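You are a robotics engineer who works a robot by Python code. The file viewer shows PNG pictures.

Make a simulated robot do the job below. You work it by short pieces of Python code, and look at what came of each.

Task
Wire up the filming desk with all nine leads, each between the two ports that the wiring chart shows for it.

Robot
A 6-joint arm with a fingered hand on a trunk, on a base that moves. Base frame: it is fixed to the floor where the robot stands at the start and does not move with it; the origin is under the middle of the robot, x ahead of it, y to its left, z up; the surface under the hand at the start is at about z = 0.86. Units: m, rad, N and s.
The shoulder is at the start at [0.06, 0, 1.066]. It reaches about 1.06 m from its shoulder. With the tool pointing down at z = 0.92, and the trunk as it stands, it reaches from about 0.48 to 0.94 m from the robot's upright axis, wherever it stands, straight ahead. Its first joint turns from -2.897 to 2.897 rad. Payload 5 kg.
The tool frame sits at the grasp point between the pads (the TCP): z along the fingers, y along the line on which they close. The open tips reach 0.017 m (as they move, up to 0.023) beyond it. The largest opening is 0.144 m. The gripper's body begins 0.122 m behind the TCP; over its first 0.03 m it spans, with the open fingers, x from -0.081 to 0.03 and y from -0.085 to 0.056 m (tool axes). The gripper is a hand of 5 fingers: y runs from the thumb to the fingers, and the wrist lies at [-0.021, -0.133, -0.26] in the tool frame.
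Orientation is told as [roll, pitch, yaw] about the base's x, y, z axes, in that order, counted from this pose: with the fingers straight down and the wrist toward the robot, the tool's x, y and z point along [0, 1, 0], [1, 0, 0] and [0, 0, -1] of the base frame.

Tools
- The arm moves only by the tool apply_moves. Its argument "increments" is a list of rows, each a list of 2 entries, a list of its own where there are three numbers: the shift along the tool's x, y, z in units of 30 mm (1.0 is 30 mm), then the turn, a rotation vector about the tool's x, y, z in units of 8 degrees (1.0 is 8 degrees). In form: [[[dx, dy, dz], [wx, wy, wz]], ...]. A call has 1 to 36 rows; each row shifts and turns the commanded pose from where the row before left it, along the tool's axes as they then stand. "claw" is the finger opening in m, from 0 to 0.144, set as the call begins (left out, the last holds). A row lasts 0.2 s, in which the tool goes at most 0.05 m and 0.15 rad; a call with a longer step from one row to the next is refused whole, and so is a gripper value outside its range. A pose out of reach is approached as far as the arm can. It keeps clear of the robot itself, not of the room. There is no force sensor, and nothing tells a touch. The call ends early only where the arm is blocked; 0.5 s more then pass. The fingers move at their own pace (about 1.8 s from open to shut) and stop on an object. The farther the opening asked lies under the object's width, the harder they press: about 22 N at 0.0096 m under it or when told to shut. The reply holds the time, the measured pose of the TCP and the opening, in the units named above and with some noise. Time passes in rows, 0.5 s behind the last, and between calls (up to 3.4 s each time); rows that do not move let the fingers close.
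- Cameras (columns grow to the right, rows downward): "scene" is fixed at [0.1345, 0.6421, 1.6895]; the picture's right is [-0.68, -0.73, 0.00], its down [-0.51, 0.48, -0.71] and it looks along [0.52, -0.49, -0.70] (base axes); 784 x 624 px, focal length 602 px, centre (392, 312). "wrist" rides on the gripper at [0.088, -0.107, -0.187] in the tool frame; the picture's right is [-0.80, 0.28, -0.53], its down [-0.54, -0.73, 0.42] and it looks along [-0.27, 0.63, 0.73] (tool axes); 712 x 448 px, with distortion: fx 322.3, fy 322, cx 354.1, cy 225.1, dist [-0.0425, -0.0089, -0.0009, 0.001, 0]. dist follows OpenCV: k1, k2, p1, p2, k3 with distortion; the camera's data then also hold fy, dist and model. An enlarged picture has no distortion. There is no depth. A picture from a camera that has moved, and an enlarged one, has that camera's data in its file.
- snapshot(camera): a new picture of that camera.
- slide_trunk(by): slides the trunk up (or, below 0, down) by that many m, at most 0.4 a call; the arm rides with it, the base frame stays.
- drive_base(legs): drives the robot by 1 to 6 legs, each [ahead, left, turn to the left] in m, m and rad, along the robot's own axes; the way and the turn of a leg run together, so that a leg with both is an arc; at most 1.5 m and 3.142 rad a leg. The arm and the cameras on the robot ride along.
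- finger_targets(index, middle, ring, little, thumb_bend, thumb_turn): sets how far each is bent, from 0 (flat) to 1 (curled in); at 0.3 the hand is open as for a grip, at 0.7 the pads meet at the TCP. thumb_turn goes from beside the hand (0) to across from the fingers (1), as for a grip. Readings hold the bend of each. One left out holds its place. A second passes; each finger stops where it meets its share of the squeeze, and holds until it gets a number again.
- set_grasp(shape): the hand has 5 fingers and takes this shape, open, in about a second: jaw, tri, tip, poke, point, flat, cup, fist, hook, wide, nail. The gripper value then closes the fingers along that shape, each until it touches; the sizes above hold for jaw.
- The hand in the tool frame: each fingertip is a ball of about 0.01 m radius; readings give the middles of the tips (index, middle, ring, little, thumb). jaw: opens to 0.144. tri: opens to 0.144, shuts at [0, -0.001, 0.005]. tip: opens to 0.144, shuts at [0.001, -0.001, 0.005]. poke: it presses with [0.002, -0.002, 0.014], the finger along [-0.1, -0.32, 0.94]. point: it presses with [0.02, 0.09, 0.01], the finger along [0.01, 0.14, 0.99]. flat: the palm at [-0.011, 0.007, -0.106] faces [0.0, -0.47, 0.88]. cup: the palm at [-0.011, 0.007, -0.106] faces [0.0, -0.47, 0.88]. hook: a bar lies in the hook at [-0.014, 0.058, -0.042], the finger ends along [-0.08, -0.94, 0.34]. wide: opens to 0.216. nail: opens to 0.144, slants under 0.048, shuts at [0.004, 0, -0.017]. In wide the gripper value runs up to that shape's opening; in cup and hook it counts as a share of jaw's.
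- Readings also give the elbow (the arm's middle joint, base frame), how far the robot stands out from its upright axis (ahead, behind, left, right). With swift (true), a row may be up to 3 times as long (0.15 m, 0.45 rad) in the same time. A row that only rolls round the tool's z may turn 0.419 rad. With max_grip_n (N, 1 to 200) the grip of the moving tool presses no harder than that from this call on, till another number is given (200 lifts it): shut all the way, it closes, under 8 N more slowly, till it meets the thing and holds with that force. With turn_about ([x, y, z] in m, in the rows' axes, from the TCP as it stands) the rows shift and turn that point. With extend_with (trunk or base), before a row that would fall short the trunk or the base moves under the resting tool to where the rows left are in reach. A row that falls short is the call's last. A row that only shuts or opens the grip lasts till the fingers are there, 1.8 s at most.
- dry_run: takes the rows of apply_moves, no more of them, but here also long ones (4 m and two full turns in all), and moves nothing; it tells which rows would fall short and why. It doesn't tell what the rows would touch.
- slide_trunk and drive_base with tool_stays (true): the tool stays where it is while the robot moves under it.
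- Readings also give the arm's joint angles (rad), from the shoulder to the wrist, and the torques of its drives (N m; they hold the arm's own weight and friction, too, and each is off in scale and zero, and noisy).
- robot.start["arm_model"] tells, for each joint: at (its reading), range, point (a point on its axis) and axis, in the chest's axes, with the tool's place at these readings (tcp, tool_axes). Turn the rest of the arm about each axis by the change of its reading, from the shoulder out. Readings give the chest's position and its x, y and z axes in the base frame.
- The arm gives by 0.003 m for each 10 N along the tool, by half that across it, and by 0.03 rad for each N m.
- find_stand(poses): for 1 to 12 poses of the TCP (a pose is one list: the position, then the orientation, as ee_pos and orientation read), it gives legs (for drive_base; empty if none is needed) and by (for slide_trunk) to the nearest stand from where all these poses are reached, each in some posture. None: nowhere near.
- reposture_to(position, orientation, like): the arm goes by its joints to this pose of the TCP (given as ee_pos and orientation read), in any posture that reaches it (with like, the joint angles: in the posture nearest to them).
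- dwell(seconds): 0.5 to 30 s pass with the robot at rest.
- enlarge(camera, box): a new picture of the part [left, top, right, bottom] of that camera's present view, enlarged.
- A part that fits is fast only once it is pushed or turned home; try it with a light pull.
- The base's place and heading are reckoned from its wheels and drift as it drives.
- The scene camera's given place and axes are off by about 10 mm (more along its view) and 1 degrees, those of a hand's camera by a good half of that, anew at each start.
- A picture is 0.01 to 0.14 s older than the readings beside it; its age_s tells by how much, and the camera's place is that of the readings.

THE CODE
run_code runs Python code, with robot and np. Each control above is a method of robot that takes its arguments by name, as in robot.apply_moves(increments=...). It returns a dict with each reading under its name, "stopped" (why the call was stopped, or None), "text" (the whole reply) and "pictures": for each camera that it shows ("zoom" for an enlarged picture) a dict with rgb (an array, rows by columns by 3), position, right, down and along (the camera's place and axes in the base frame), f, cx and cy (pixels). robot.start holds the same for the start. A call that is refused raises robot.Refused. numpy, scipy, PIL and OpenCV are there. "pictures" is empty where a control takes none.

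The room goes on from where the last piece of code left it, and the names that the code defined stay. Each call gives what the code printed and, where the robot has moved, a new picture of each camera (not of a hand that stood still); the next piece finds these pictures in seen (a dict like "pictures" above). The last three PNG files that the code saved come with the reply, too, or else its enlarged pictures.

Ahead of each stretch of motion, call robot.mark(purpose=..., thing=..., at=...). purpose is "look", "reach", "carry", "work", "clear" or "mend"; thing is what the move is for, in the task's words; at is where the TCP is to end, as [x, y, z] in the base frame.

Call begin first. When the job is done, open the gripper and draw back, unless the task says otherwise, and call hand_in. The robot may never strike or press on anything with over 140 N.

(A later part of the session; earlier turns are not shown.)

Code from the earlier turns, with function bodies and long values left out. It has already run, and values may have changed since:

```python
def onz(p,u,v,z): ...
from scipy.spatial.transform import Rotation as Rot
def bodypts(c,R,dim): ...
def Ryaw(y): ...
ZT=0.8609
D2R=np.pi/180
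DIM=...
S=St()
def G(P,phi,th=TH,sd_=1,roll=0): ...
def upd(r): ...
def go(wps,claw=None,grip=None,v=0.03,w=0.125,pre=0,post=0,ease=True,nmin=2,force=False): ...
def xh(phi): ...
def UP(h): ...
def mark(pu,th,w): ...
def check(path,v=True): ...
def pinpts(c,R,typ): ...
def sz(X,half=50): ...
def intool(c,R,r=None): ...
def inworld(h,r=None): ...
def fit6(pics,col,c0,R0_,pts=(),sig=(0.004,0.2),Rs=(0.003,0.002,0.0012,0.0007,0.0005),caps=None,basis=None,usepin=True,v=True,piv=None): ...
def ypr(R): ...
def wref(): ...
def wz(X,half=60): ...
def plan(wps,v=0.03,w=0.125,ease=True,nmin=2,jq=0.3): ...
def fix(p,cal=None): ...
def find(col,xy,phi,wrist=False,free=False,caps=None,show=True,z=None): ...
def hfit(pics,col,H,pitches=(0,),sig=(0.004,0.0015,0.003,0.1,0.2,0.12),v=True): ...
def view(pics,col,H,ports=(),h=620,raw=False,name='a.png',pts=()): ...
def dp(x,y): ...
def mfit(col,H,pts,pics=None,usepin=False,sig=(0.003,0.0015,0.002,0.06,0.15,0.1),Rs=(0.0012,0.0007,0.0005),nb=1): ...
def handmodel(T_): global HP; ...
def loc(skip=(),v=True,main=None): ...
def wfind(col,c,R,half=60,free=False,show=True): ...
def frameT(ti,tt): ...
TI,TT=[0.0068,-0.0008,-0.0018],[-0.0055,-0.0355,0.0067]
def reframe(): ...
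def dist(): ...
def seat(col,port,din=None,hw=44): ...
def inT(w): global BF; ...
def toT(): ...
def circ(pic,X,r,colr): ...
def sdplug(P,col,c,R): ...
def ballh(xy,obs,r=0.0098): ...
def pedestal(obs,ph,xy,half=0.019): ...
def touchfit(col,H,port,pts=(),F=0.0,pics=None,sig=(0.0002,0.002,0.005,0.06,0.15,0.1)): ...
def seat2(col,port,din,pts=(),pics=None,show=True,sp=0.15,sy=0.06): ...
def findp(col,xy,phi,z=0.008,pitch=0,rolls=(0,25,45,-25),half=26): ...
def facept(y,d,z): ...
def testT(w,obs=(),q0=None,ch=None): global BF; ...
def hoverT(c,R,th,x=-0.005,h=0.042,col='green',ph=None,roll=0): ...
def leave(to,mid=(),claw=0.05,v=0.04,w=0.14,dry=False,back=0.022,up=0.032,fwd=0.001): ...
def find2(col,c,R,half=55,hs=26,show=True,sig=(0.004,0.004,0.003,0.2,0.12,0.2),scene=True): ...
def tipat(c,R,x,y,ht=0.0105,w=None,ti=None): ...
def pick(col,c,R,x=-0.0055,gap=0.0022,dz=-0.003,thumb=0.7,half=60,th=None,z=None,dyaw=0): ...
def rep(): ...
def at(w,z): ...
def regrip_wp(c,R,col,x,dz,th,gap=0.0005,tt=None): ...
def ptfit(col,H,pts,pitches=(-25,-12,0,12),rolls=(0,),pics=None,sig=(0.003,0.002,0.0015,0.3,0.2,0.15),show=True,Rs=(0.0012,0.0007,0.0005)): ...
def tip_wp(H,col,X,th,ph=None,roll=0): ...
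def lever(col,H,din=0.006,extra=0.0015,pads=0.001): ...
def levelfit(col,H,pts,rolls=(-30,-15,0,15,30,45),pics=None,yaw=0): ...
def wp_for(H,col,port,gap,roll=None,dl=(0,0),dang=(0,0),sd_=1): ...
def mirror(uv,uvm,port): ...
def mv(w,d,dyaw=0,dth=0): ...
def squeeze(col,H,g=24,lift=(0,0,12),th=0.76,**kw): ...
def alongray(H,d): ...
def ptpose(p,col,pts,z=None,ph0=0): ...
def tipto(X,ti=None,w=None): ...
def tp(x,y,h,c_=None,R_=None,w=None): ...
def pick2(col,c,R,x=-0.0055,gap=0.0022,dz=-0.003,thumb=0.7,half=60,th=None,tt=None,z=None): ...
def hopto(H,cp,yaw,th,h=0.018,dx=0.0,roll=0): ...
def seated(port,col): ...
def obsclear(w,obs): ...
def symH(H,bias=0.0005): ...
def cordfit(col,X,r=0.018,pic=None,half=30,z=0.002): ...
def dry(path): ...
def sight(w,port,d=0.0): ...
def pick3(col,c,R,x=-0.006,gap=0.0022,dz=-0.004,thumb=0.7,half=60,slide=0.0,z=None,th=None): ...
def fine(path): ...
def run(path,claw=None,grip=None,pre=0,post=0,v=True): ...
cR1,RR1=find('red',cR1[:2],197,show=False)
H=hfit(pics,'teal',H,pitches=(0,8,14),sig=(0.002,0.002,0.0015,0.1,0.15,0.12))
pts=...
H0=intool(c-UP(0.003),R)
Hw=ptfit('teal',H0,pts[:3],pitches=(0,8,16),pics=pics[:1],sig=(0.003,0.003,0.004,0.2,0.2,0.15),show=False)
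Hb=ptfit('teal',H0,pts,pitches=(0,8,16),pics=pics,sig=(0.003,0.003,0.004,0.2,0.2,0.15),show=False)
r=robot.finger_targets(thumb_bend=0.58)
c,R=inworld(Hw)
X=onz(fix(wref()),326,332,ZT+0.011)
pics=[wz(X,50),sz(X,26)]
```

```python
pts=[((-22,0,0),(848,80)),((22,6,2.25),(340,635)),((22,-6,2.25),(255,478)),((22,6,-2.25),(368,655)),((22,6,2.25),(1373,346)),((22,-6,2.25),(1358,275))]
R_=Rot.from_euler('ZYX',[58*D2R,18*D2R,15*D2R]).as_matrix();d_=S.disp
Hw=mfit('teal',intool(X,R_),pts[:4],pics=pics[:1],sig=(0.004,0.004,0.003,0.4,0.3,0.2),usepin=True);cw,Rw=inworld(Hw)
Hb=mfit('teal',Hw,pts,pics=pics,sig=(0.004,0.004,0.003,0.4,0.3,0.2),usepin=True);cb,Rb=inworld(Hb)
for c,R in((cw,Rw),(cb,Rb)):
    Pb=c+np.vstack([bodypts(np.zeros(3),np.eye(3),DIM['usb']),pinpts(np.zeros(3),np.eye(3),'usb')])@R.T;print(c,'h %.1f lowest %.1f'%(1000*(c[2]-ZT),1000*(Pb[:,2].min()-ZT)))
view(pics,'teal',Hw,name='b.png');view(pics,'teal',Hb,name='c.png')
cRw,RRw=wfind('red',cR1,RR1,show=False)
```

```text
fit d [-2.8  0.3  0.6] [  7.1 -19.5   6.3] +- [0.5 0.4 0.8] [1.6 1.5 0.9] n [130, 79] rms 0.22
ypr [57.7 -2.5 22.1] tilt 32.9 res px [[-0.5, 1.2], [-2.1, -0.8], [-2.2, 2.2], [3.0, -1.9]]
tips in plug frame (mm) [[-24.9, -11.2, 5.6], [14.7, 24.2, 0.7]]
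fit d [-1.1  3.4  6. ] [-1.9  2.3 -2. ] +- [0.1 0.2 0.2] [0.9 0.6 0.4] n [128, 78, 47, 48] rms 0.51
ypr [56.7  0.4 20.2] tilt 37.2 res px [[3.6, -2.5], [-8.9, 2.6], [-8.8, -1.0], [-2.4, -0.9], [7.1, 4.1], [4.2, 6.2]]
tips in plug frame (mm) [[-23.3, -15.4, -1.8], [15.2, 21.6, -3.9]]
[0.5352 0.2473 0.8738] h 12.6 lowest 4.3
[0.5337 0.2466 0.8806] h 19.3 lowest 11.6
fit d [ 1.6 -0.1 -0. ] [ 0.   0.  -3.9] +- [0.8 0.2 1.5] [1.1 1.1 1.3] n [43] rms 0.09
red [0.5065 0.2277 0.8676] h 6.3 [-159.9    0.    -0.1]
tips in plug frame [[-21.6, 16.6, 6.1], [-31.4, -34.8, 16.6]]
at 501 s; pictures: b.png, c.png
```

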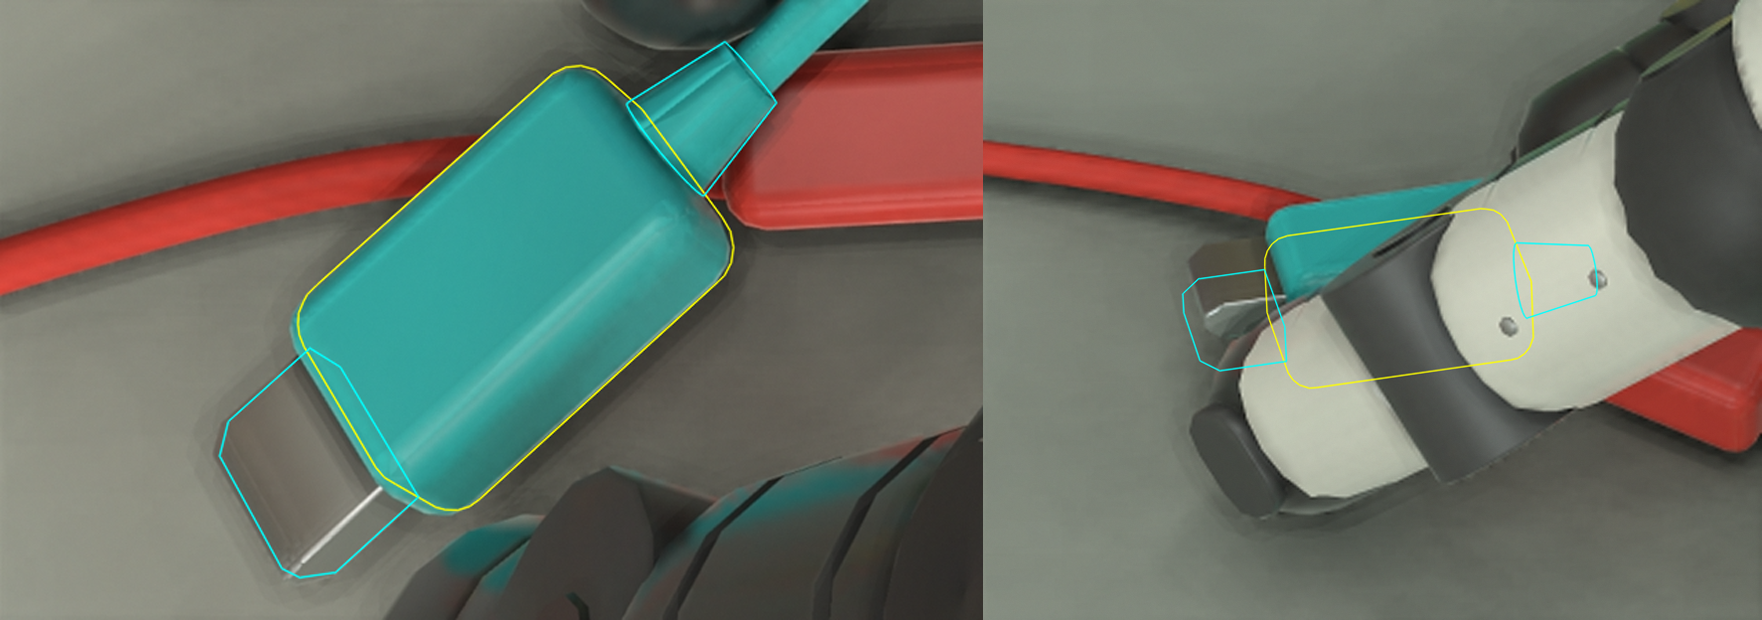

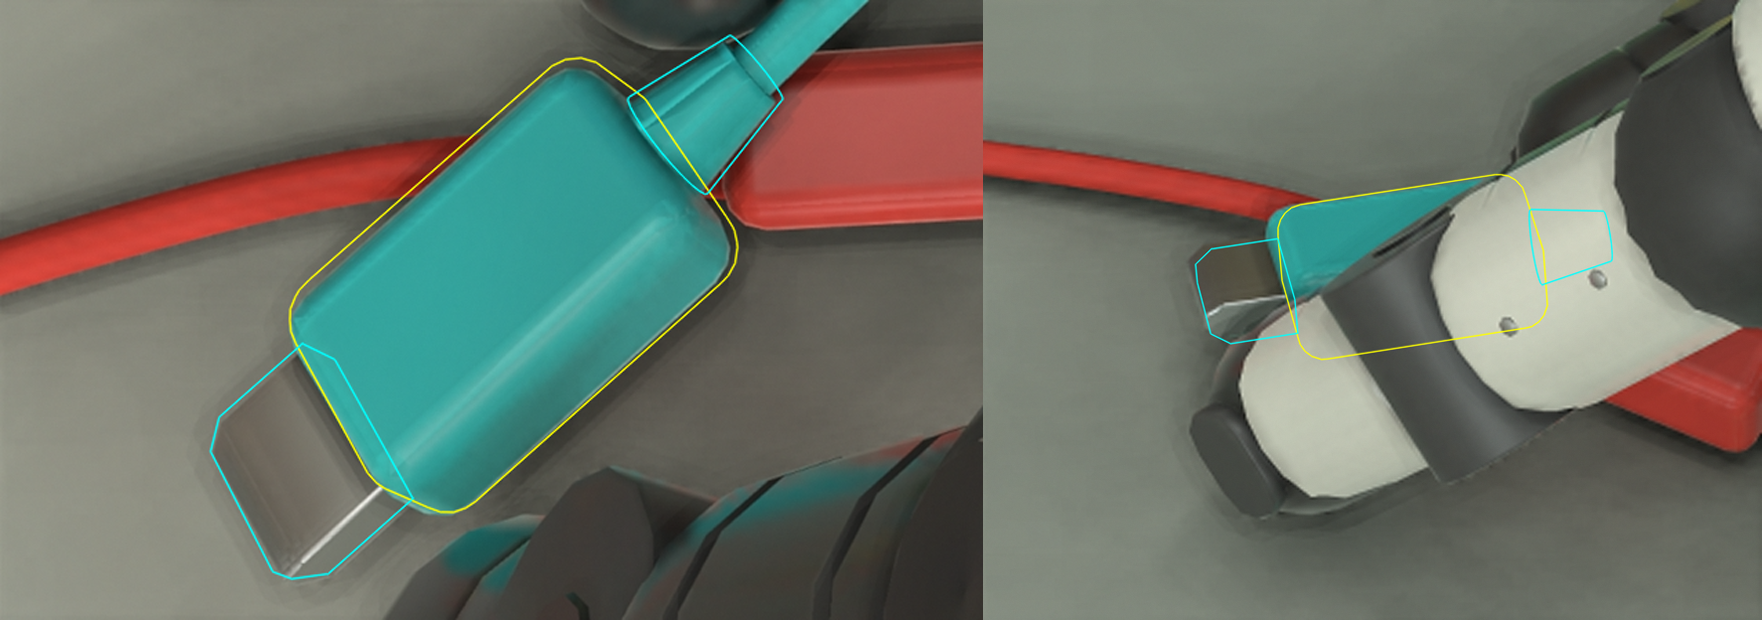

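```python
frameT(TI,TT);handmodel(True);to=G([0.535,0.243,ZT+0.045],52,27,1,0);mark('mend',S.thing,to);w0=S.w.copy()
path=plan([mv(at(w0,0.032),[2,-2,0],dth=-3),to],v=0.03,w=0.14);check(path);r=run(path);rep()
X=np.array([0.536,0.247,ZT+0.009]);pics=[wz(X,62),sz(X,32)];view(pics,'teal',Hw,raw=True,h=700,name='c.png')
```

```text
rows 8 clear rack/shelf/chart/table [0.168 0.159 0.168 0.011] [(7, 3), (4, 18), (4, 18), (0, 11)] lim 0.48 q6 1.26 dq 0.23 err 0.0000 [-0.11 -0.24  1.87 -0.46  1.26  0.86]
t 502.7 err mm [ 2.3 -1.8 -3.5] mrad [-6.  1.  1.] w 0.0182 tq [-0.2, -12.8, 0.52, -17.73, -0.62, -1.37, -0.12]
502.7 [0.008, -0.0034, -0.0021] [0.0003, -0.0349, 0.0038] [0.74, 1.0, 1.0, 1.0, 0.58, 1.0] F [-1.9  2.   3.5] h [43.  45.7] dist 33.0 0.0182
at 503 s; pictures: scene, wrist, c.png
```

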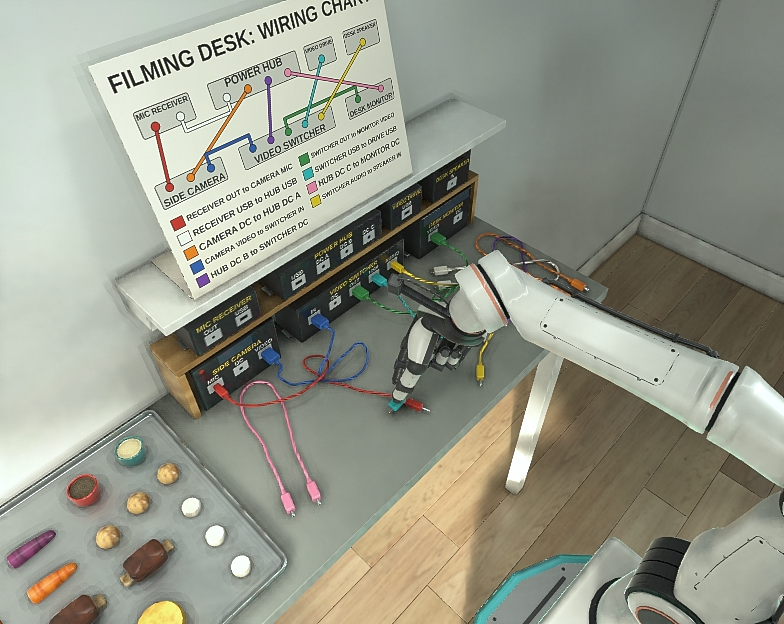

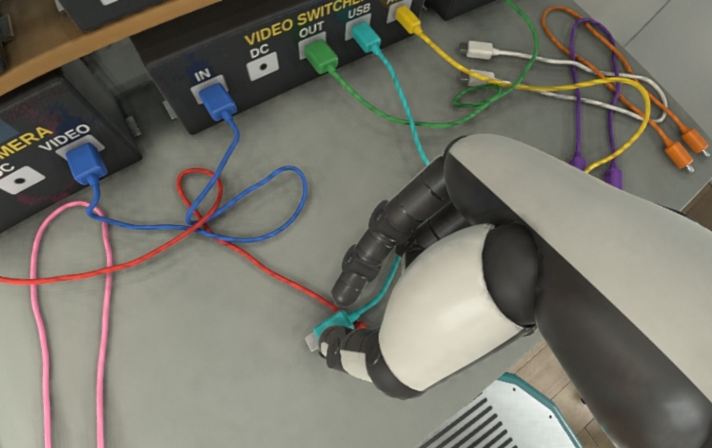

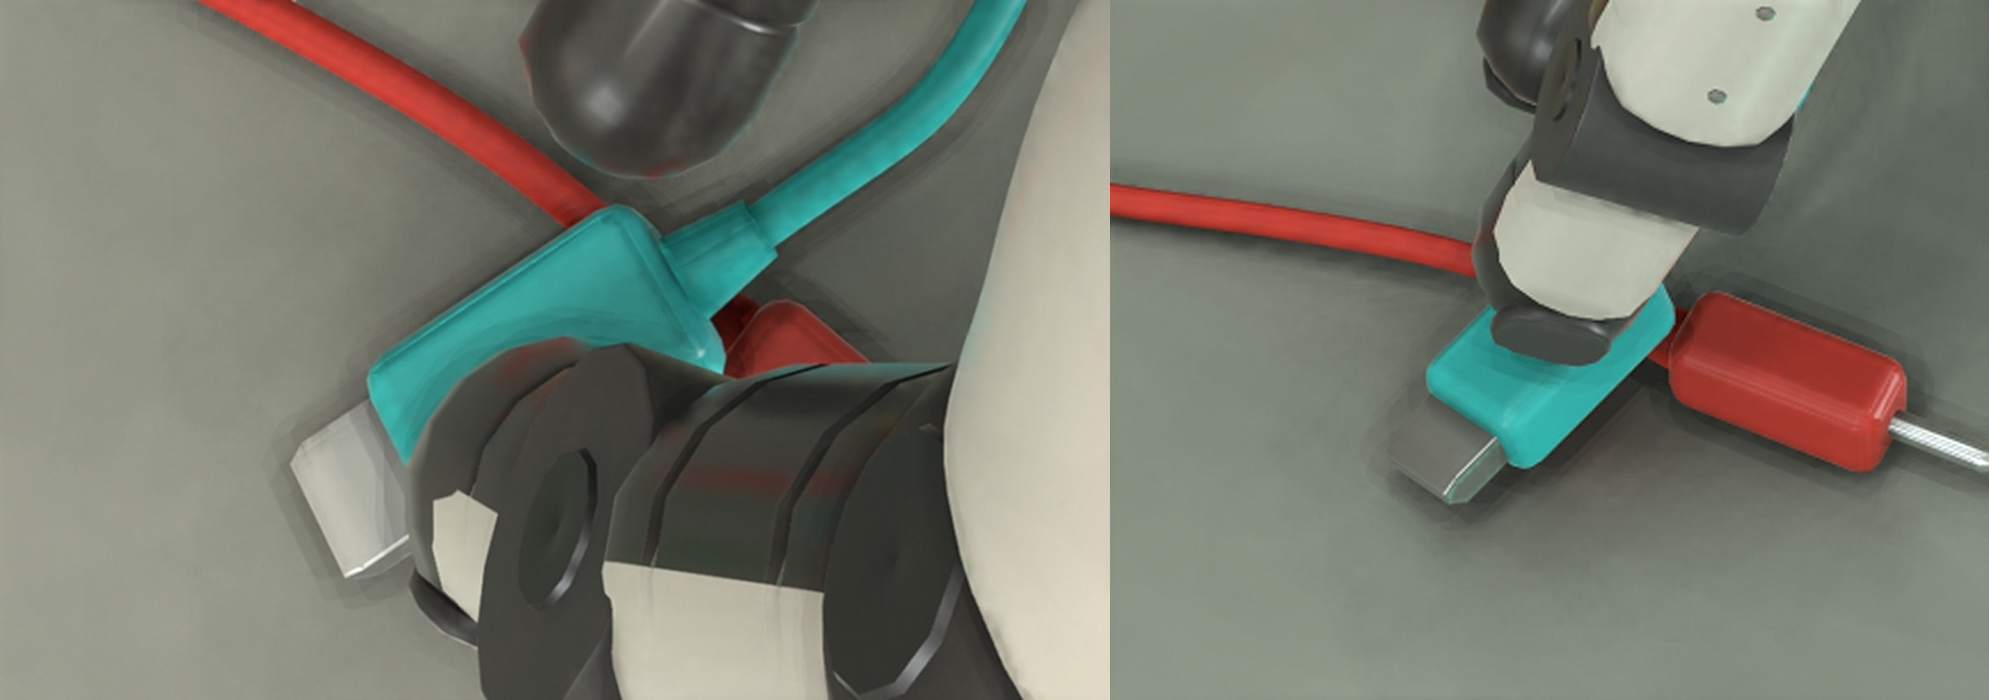

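```python
pts=[((-22,0,0),(762,228)),((22,6,2.25),(360,569)),((22,-6,2.25),(302,440)),((22,6,2.25),(1455,477)),((22,-6,2.25),(1395,440)),((22,6,-2.25),(1468,497))]
R_=Rot.from_euler('ZYX',[95*D2R,8*D2R,5*D2R]).as_matrix()
Hb=mfit('teal',intool(np.array([0.532,0.252,ZT+0.011]),R_),pts,pics=pics,sig=(0.005,0.005,0.003,0.4,0.3,0.2),usepin=True);cb,Rb=inworld(Hb)
Hs=mfit('teal',Hb,pts[3:],pics=pics,sig=(0.005,0.005,0.003,0.4,0.3,0.2),usepin=True) if False else None
Pb=cb+np.vstack([bodypts(np.zeros(3),np.eye(3),DIM['usb']),pinpts(np.zeros(3),np.eye(3),'usb')])@Rb.T;print(cb,'h %.1f lowest %.1f'%(1000*(cb[2]-ZT),1000*(Pb[:,2].min()-ZT)))
view(pics,'teal',Hb,name='b.png');cR1,RR1=find('red',(0.507,0.227),198,show=False);print((cR1-cb)@Ryaw(ypr(Rb)[0]*D2R)*1000)
P_,ph_=cordfit('red',np.array([0.556,0.243]),r=0.010,z=0.004);print((P_-cb)@Ryaw(ypr(Rb)[0]*D2R)*1000)
```

```text
fit d [-4.4 -1.4  4.5] [16.4 11.3 -4.4] +- [0.1 0.1 0.4] [1.1 0.9 0.3] n [60, 37, 10, 52] rms 0.69
ypr [93.2 19.9 21. ] tilt 52.3 res px [[0.7, -1.2], [4.2, 1.9], [8.5, 3.2], [-6.5, 1.7], [-5.9, -2.8], [-1.5, 1.2]]
tips in plug frame (mm) [[-25.6, -8.3, 24.1], [-4.7, 17.1, 25.5]]
[0.5342 0.2484 0.8772] h 15.9 lowest 4.6
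red [0.5133 0.2284 0.8675] [-159.6   -0.     0.1] d 0.238
[-18.8086  21.9121  -9.7001]
red cord [0.5556 0.2438 0.8652] 27.9 197 sd 1.4
[ -5.7676 -21.1249 -11.9459]
at 503 s; pictures: b.png
```

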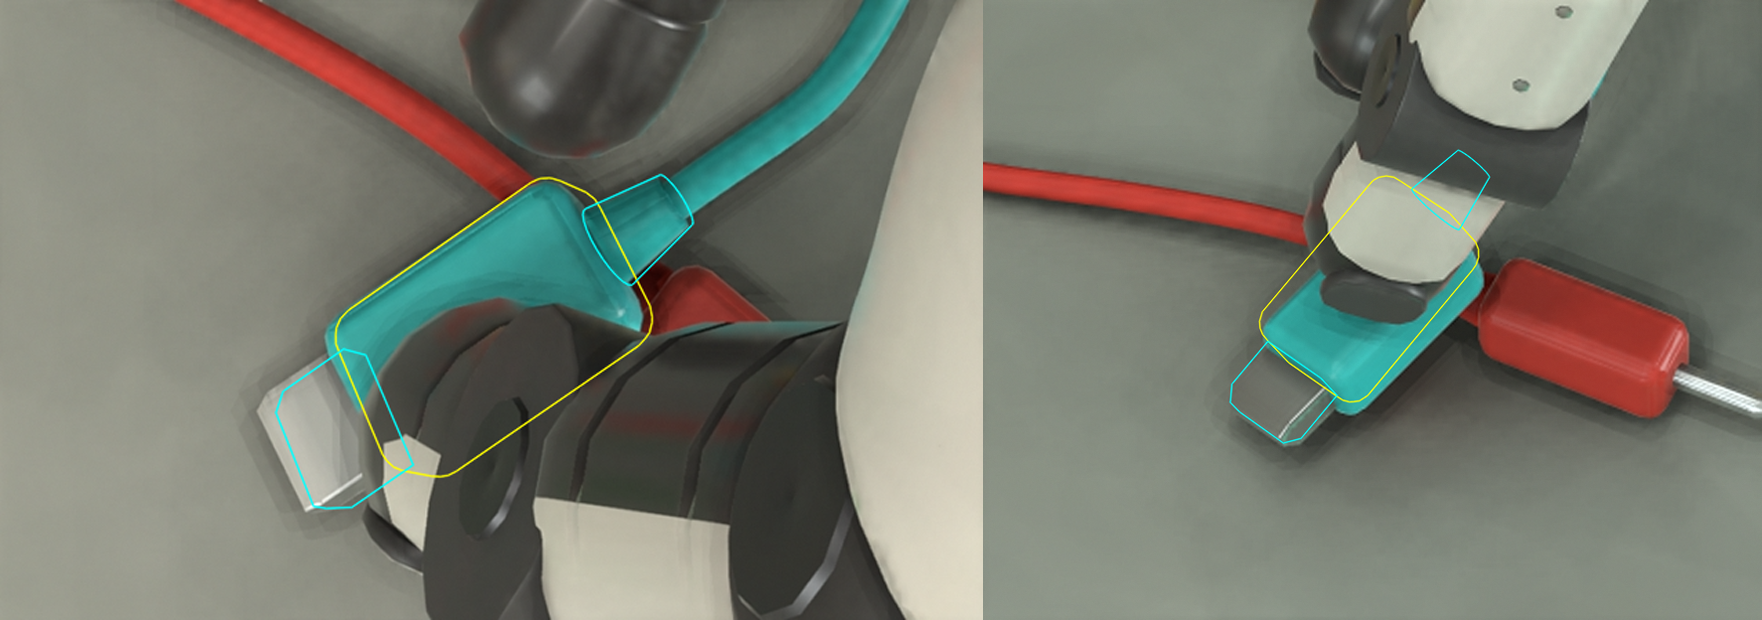

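```python
print(S.last['text'][-420:])
loc()
R_=Rot.from_euler('ZYX',[95*D2R,10*D2R,8*D2R]).as_matrix();pics=[wz(X,62),sz(X,32)];view(pics,'teal',Hb,raw=True,h=700,name='c.png')
Hw=mfit('teal',intool(np.array([0.532,0.252,ZT+0.011]),R_),pts[:3],pics=pics[:1],sig=(0.005,0.005,0.002,0.4,0.3,0.2),usepin=True);print(inworld(Hw)[0])
P=[(0,np.array(Xl)/1000,dp(*uv)[1]) for Xl,uv in pts[3:]];cs_,Rs_=fit6(pics[1:],'teal',np.array([0.532,0.252,ZT+0.011]),R_,pts=P,sig=(0.005,0.005,0.002,0.4,0.3,0.2),Rs=(0.002,0.0012,0.0007,0.0005));print(cs_,ypr(Rs_))
view(pics,'teal',Hw,name='b.png');view(pics,'teal',intool(cs_,Rs_),name='c.png')
```

```text
.862]
joint torques: [-0.2, -12.8, 0.52, -17.73, -0.62, -1.37, -0.12]
elbow: [0.0157, 0.1425, 1.1497]
joints allow a turn about the tool's z of: [1.571, -2.618]
trunk travel left (down, up): [-0.205, 0.385]
robot x, y, heading: [-0.0017, 0.1458, -0.003]
stands out: [0.592, 0.319, 0.319, 0.319]
chest position: [0.0013, 0.1477, 0.7962]
chest axes: [[1.0, -0.0021, -0.0004], [0.0021, 1.0, -0.0005], [0.0004, 0.0005, 1.0]]
loc d [-2.4  0.2 -0.5] [-1.  1. -5.] +- [0.3 0.6 1.4] {'cam_vid': 0.01, 'sw_in': 0.04, 'sw_dc': 0.03, 'sw_out': 0.04, 'sw_usb': 0.05}
fit d [-4.  -2.   1.2] [ 6.9  3.7 -4.3] +- [0.2 0.3 1.6] [2.8 2.3 0.5] n [0, 55] rms 0.19
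ypr [91.5 14.4 14.1] tilt 45.0 res px [[-0.0, 0.2], [0.1, -0.9], [-0.2, 0.9]]
tips in plug frame (mm) [[-23.6, -7.7, 27.5], [-2.4, 17.4, 29.8]]
[0.5344 0.2484 0.8739]
fit d [-5.5 -1.6 -0.2] [16.1  0.9 -2.9] +- [0.6 1.2 1.9] [1.2 1.1 0.9] n [83, 47] rms 0.24
[0.5341 0.2467 0.8727] [92.5 11.6 23.7]
at 503 s; pictures: b.png, c.png
```

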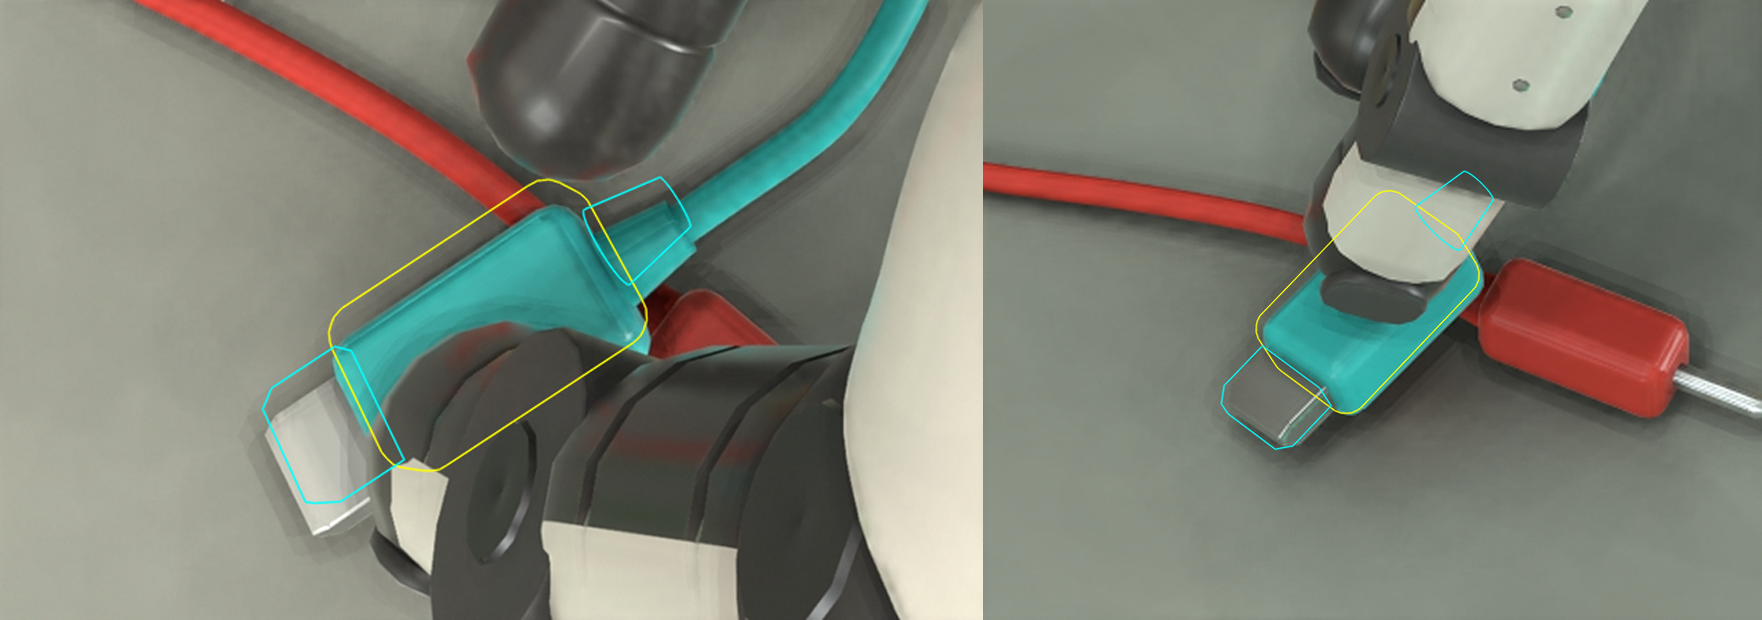

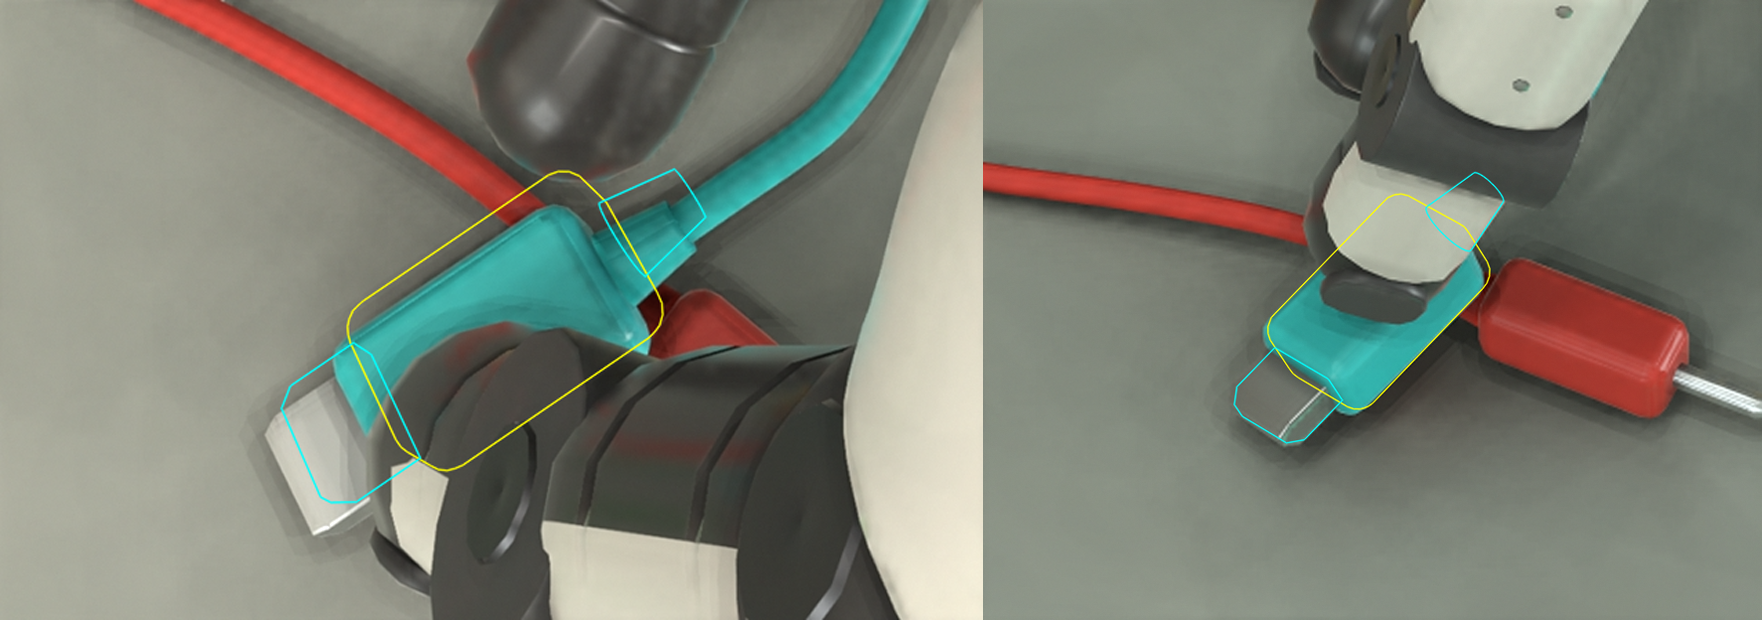

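```python
c=np.array([0.533,0.249,ZT+0.0115]);R=Rot.from_euler('ZYX',[92*D2R,14*D2R,15*D2R]).as_matrix()
to=hoverT(c,R,25,col='teal',h=0.04,x=0.002,roll=6);to=mv(to,[0.5,2,0]);mark('reach',S.thing,to)
r=go([to],v=0.03,w=0.14);r=robot.finger_targets(thumb_bend=0.53);upd(r);rep();loc()
pics=[wz(c,56),sz(c,28)];view(pics,'teal',intool(c,R),name='b.png');view(pics,'teal',intool(c,R),raw=True,h=700,name='c.png')
```

```text
rows 7 clear rack/shelf/chart/table [0.109 0.12  0.133 0.033] [(6, 4), (6, 8), (6, 8), (6, 9)] lim 0.71 q6 1.26 dq 0.19 err 0.0000 [-0.01  0.01  1.61 -0.21  1.48 -0.09]
t 504.6 err mm [ 1.  -1.8 -4.4] mrad [-6.  0. -4.] w 0.0185 tq [-0.43, -17.56, 0.37, -18.4, 0.62, -0.43, -0.22]
506.0 [0.008, -0.0034, -0.0021] [-0.0024, -0.0435, 0.0056] [0.74, 1.0, 1.0, 1.0, 0.58, 1.0] F [-2.9  3.   9. ] h [35.4 42.9] dist 42.1 0.0273
loc d [-0.4  0.2  0.3] [-4. -1.  1.] +- [0.2 0.5 1.3] {'cam_dc': 0.02, 'cam_vid': 0.02, 'sw_in': 0.03, 'sw_dc': 0.05, 'sw_out': 0.02, 'sw_usb': 0.04}
at 506 s; pictures: scene, wrist, b.png, c.png
```

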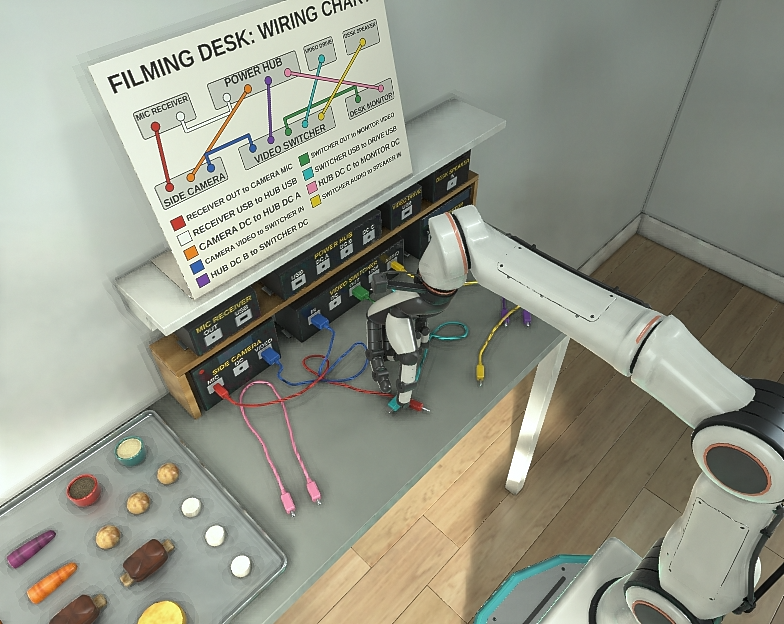

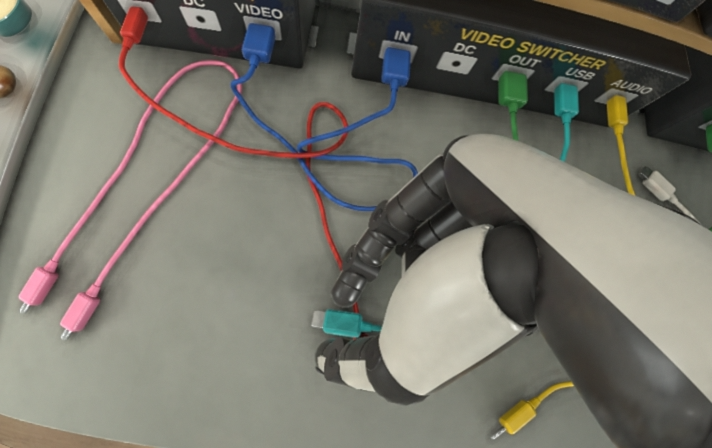

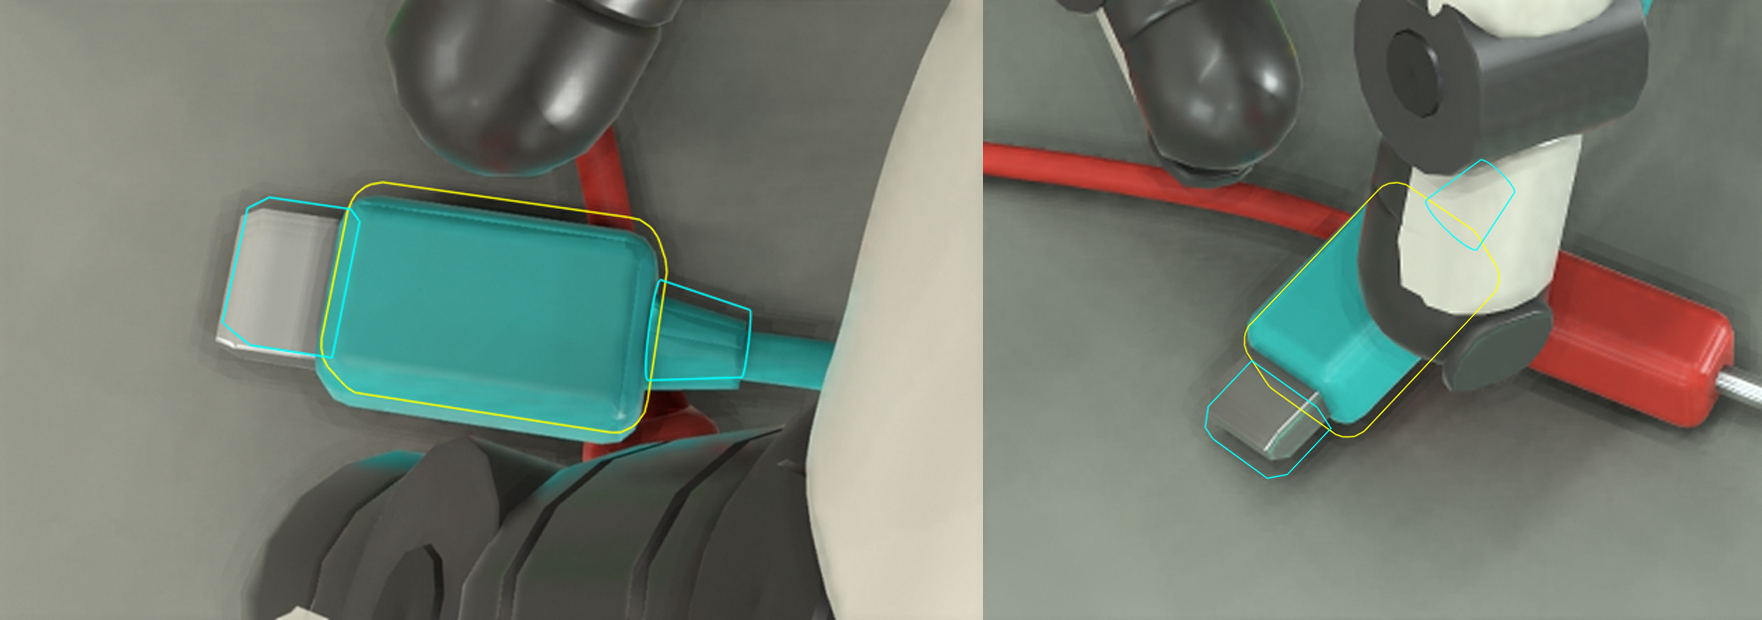

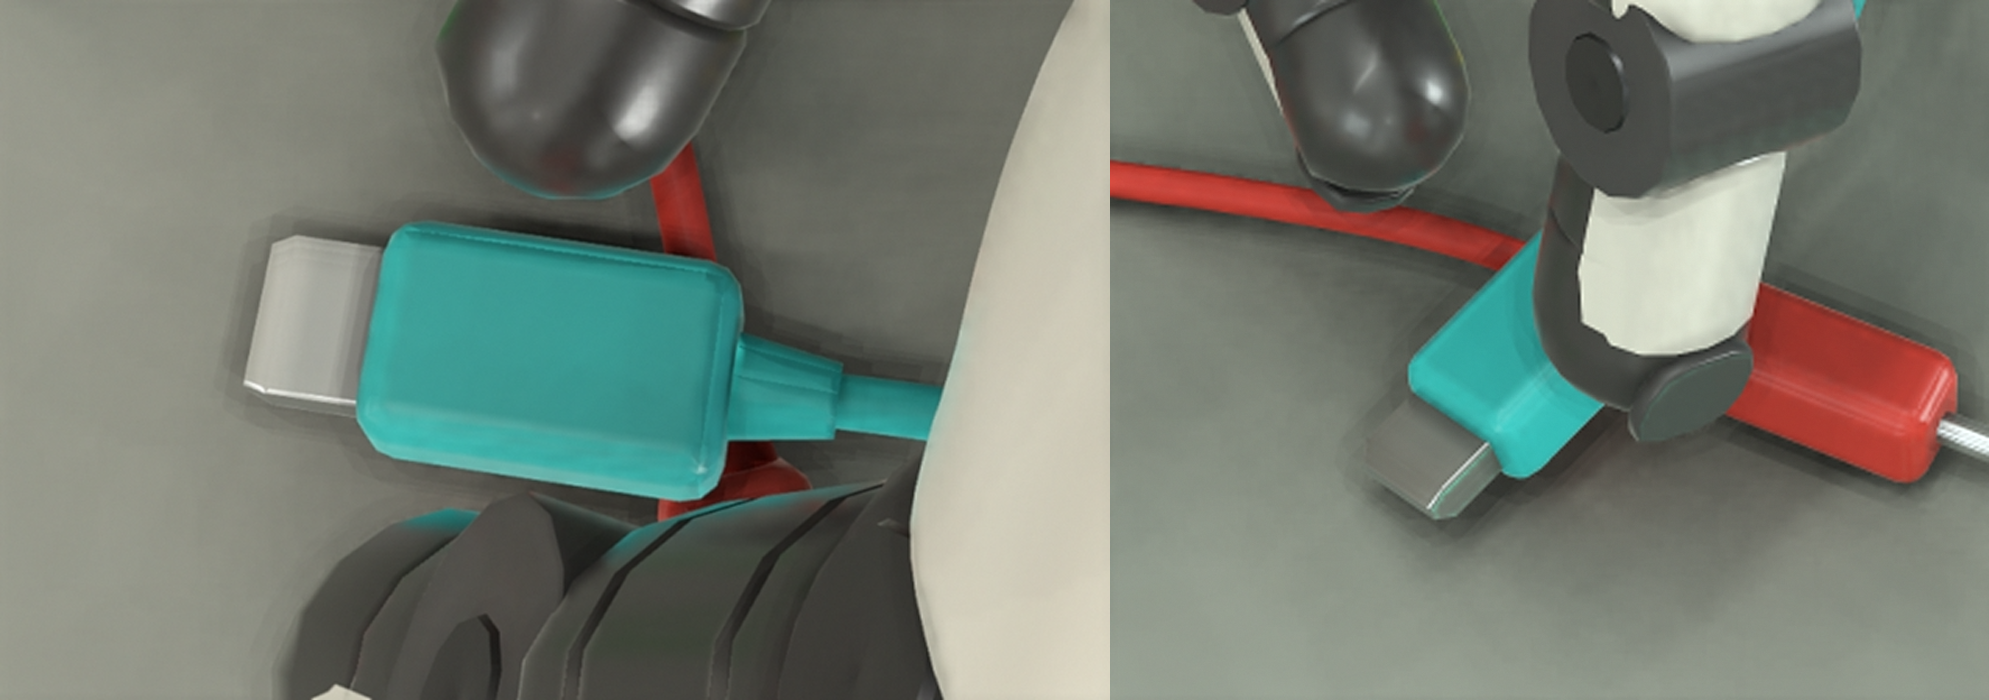

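```python
pts=[((-22,0,0),(838,401)),((22,6,2.25),(264,390)),((22,-6,2.25),(297,237)),((22,6,2.25),(1438,493)),((22,6,-2.25),(1455,511))]
Hb=mfit('teal',intool(c,R),pts,pics=pics,sig=(0.004,0.004,0.003,0.3,0.2,0.2),usepin=True);c,R=inworld(Hb)
Pb=c+np.vstack([bodypts(np.zeros(3),np.eye(3),DIM['usb']),pinpts(np.zeros(3),np.eye(3),'usb')])@R.T;print(c,'h %.1f lowest %.1f'%(1000*(c[2]-ZT),1000*(Pb[:,2].min()-ZT)))
view(pics,'teal',Hb,name='b.png');Rf=Ryaw(ypr(R)[0]*D2R);print((cR1-c)@Rf*1000,(P_-c)@Rf*1000)
for x in(3,0,-3):
    A=c+R@np.array([x,-18,0])/1000;B=c+R@np.array([x,20,0])/1000;print(x,'index h %.1f thumb h %.1f'%(1000*(A[2]-ZT),1000*(B[2]-ZT)),'thumb-R1',(1000*sdplug(np.array([B,B+0.006*xh(182)]),'red',cR1,RR1)).round(1))
```

```text
fit d [-0.7  1.5  2.2] [ 3.3 -6.3  1.7] +- [0.1 0.1 0.3] [1.5 0.9 0.3] n [80, 81, 62, 55] rms 0.36
ypr [91.8  7.5 18.3] tilt 32.0 res px [[6.6, 1.0], [-1.9, 1.0], [-2.8, -1.3], [0.4, -3.6], [-2.4, 5.6]]
tips in plug frame (mm) [[1.6, -13.8, 27.8], [3.2, 28.0, 22.1]]
[0.5321 0.2489 0.8754] h 14.1 lowest 5.2
[-19.8923  19.3967  -7.8834] [ -5.8038 -23.3088 -10.1292]
3 index h 8.1 thumb h 20.0 thumb-R1 [18.9 20.6]
0 index h 8.5 thumb h 20.3 thumb-R1 [16.7 18.3]
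-3 index h 8.9 thumb h 20.7 thumb-R1 [14.6 16.1]
at 506 s; pictures: b.png
```

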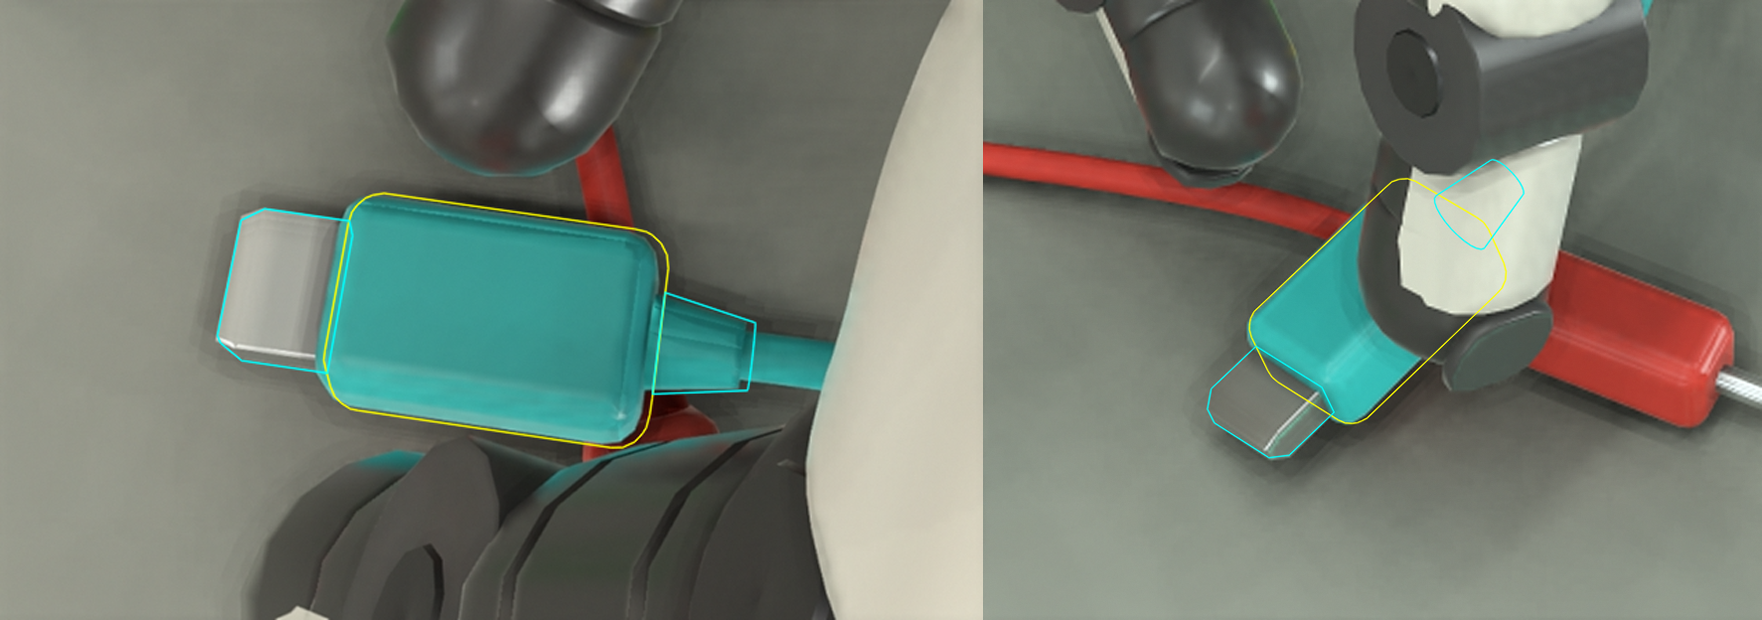

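```python
w=S.w.copy();w[3]=92;w[4]=24;w[6]=9;ph=92
def tpos(x,h): X=c+Ryaw(ph*D2R)@np.array([x,-19.8,0])/1000;X[2]=ZT+h/1000;return tipto(X,w=w)
path=[tpos(2.5,29),tpos(2.5,21),tpos(2.5,14.5),tpos(2,10.5),tpos(-0.5,9.5),tpos(-2,9.0)];check(path);S.h0=S.last
r=run(path);rep();r=robot.finger_targets(thumb_bend=0.7);upd(r);rep();loc(v=False)
pics=[wz(c,56),sz(c,28)];H=hfit(pics,'teal',intool(c-0.002*xh(182),R),pitches=(-4,4),sig=(0.003,0.003,0.002,0.2,0.15,0.12));view(pics,'teal',H,name='b.png')
```

```text
rows 6 clear rack/shelf/chart/table [0.107 0.116 0.13  0.005] [(0, 4), (0, 8), (0, 8), (5, 9)] lim 0.93 q6 1.48 dq 0.07 err 0.0000 [-0.    0.04  1.63 -0.23  1.48 -0.09]
t 507.5 err mm [ 1.  -1.3 -3.7] mrad [-0. -1. -8.] w 0.0269 tq [-0.04, -17.36, 0.66, -17.11, 0.27, -0.47, -0.29]
507.5 [0.0089, -0.0042, -0.0033] [-0.0024, -0.0435, 0.0056] [0.74, 1.0, 1.0, 1.0, 0.58, 1.0] F [-1.3 -0.8 -0.8] h [10.9 18.9] dist 41.8 0.0269
509.0 [0.0084, -0.0028, -0.0018] [-0.0054, -0.0331, 0.0067] [0.74, 1.0, 1.0, 1.0, 0.69, 1.0] F [-0.2 -1.1 -2.7] h [ 9.6 13. ] dist 34.4 0.0189
starts [(0.83, [97.7, 10.1, 16.1]), (0.82, [97.6, 11.3, 17.1])]
plug [0.5355 0.2454 0.872 ] [97.7 10.1 16.1] tilt in hand 34.7
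tips in plug frame (mm) [[1.0, -16.9, 3.9], [1.7, 16.9, -2.1]]
at 509 s; pictures: scene, wrist, b.png
```

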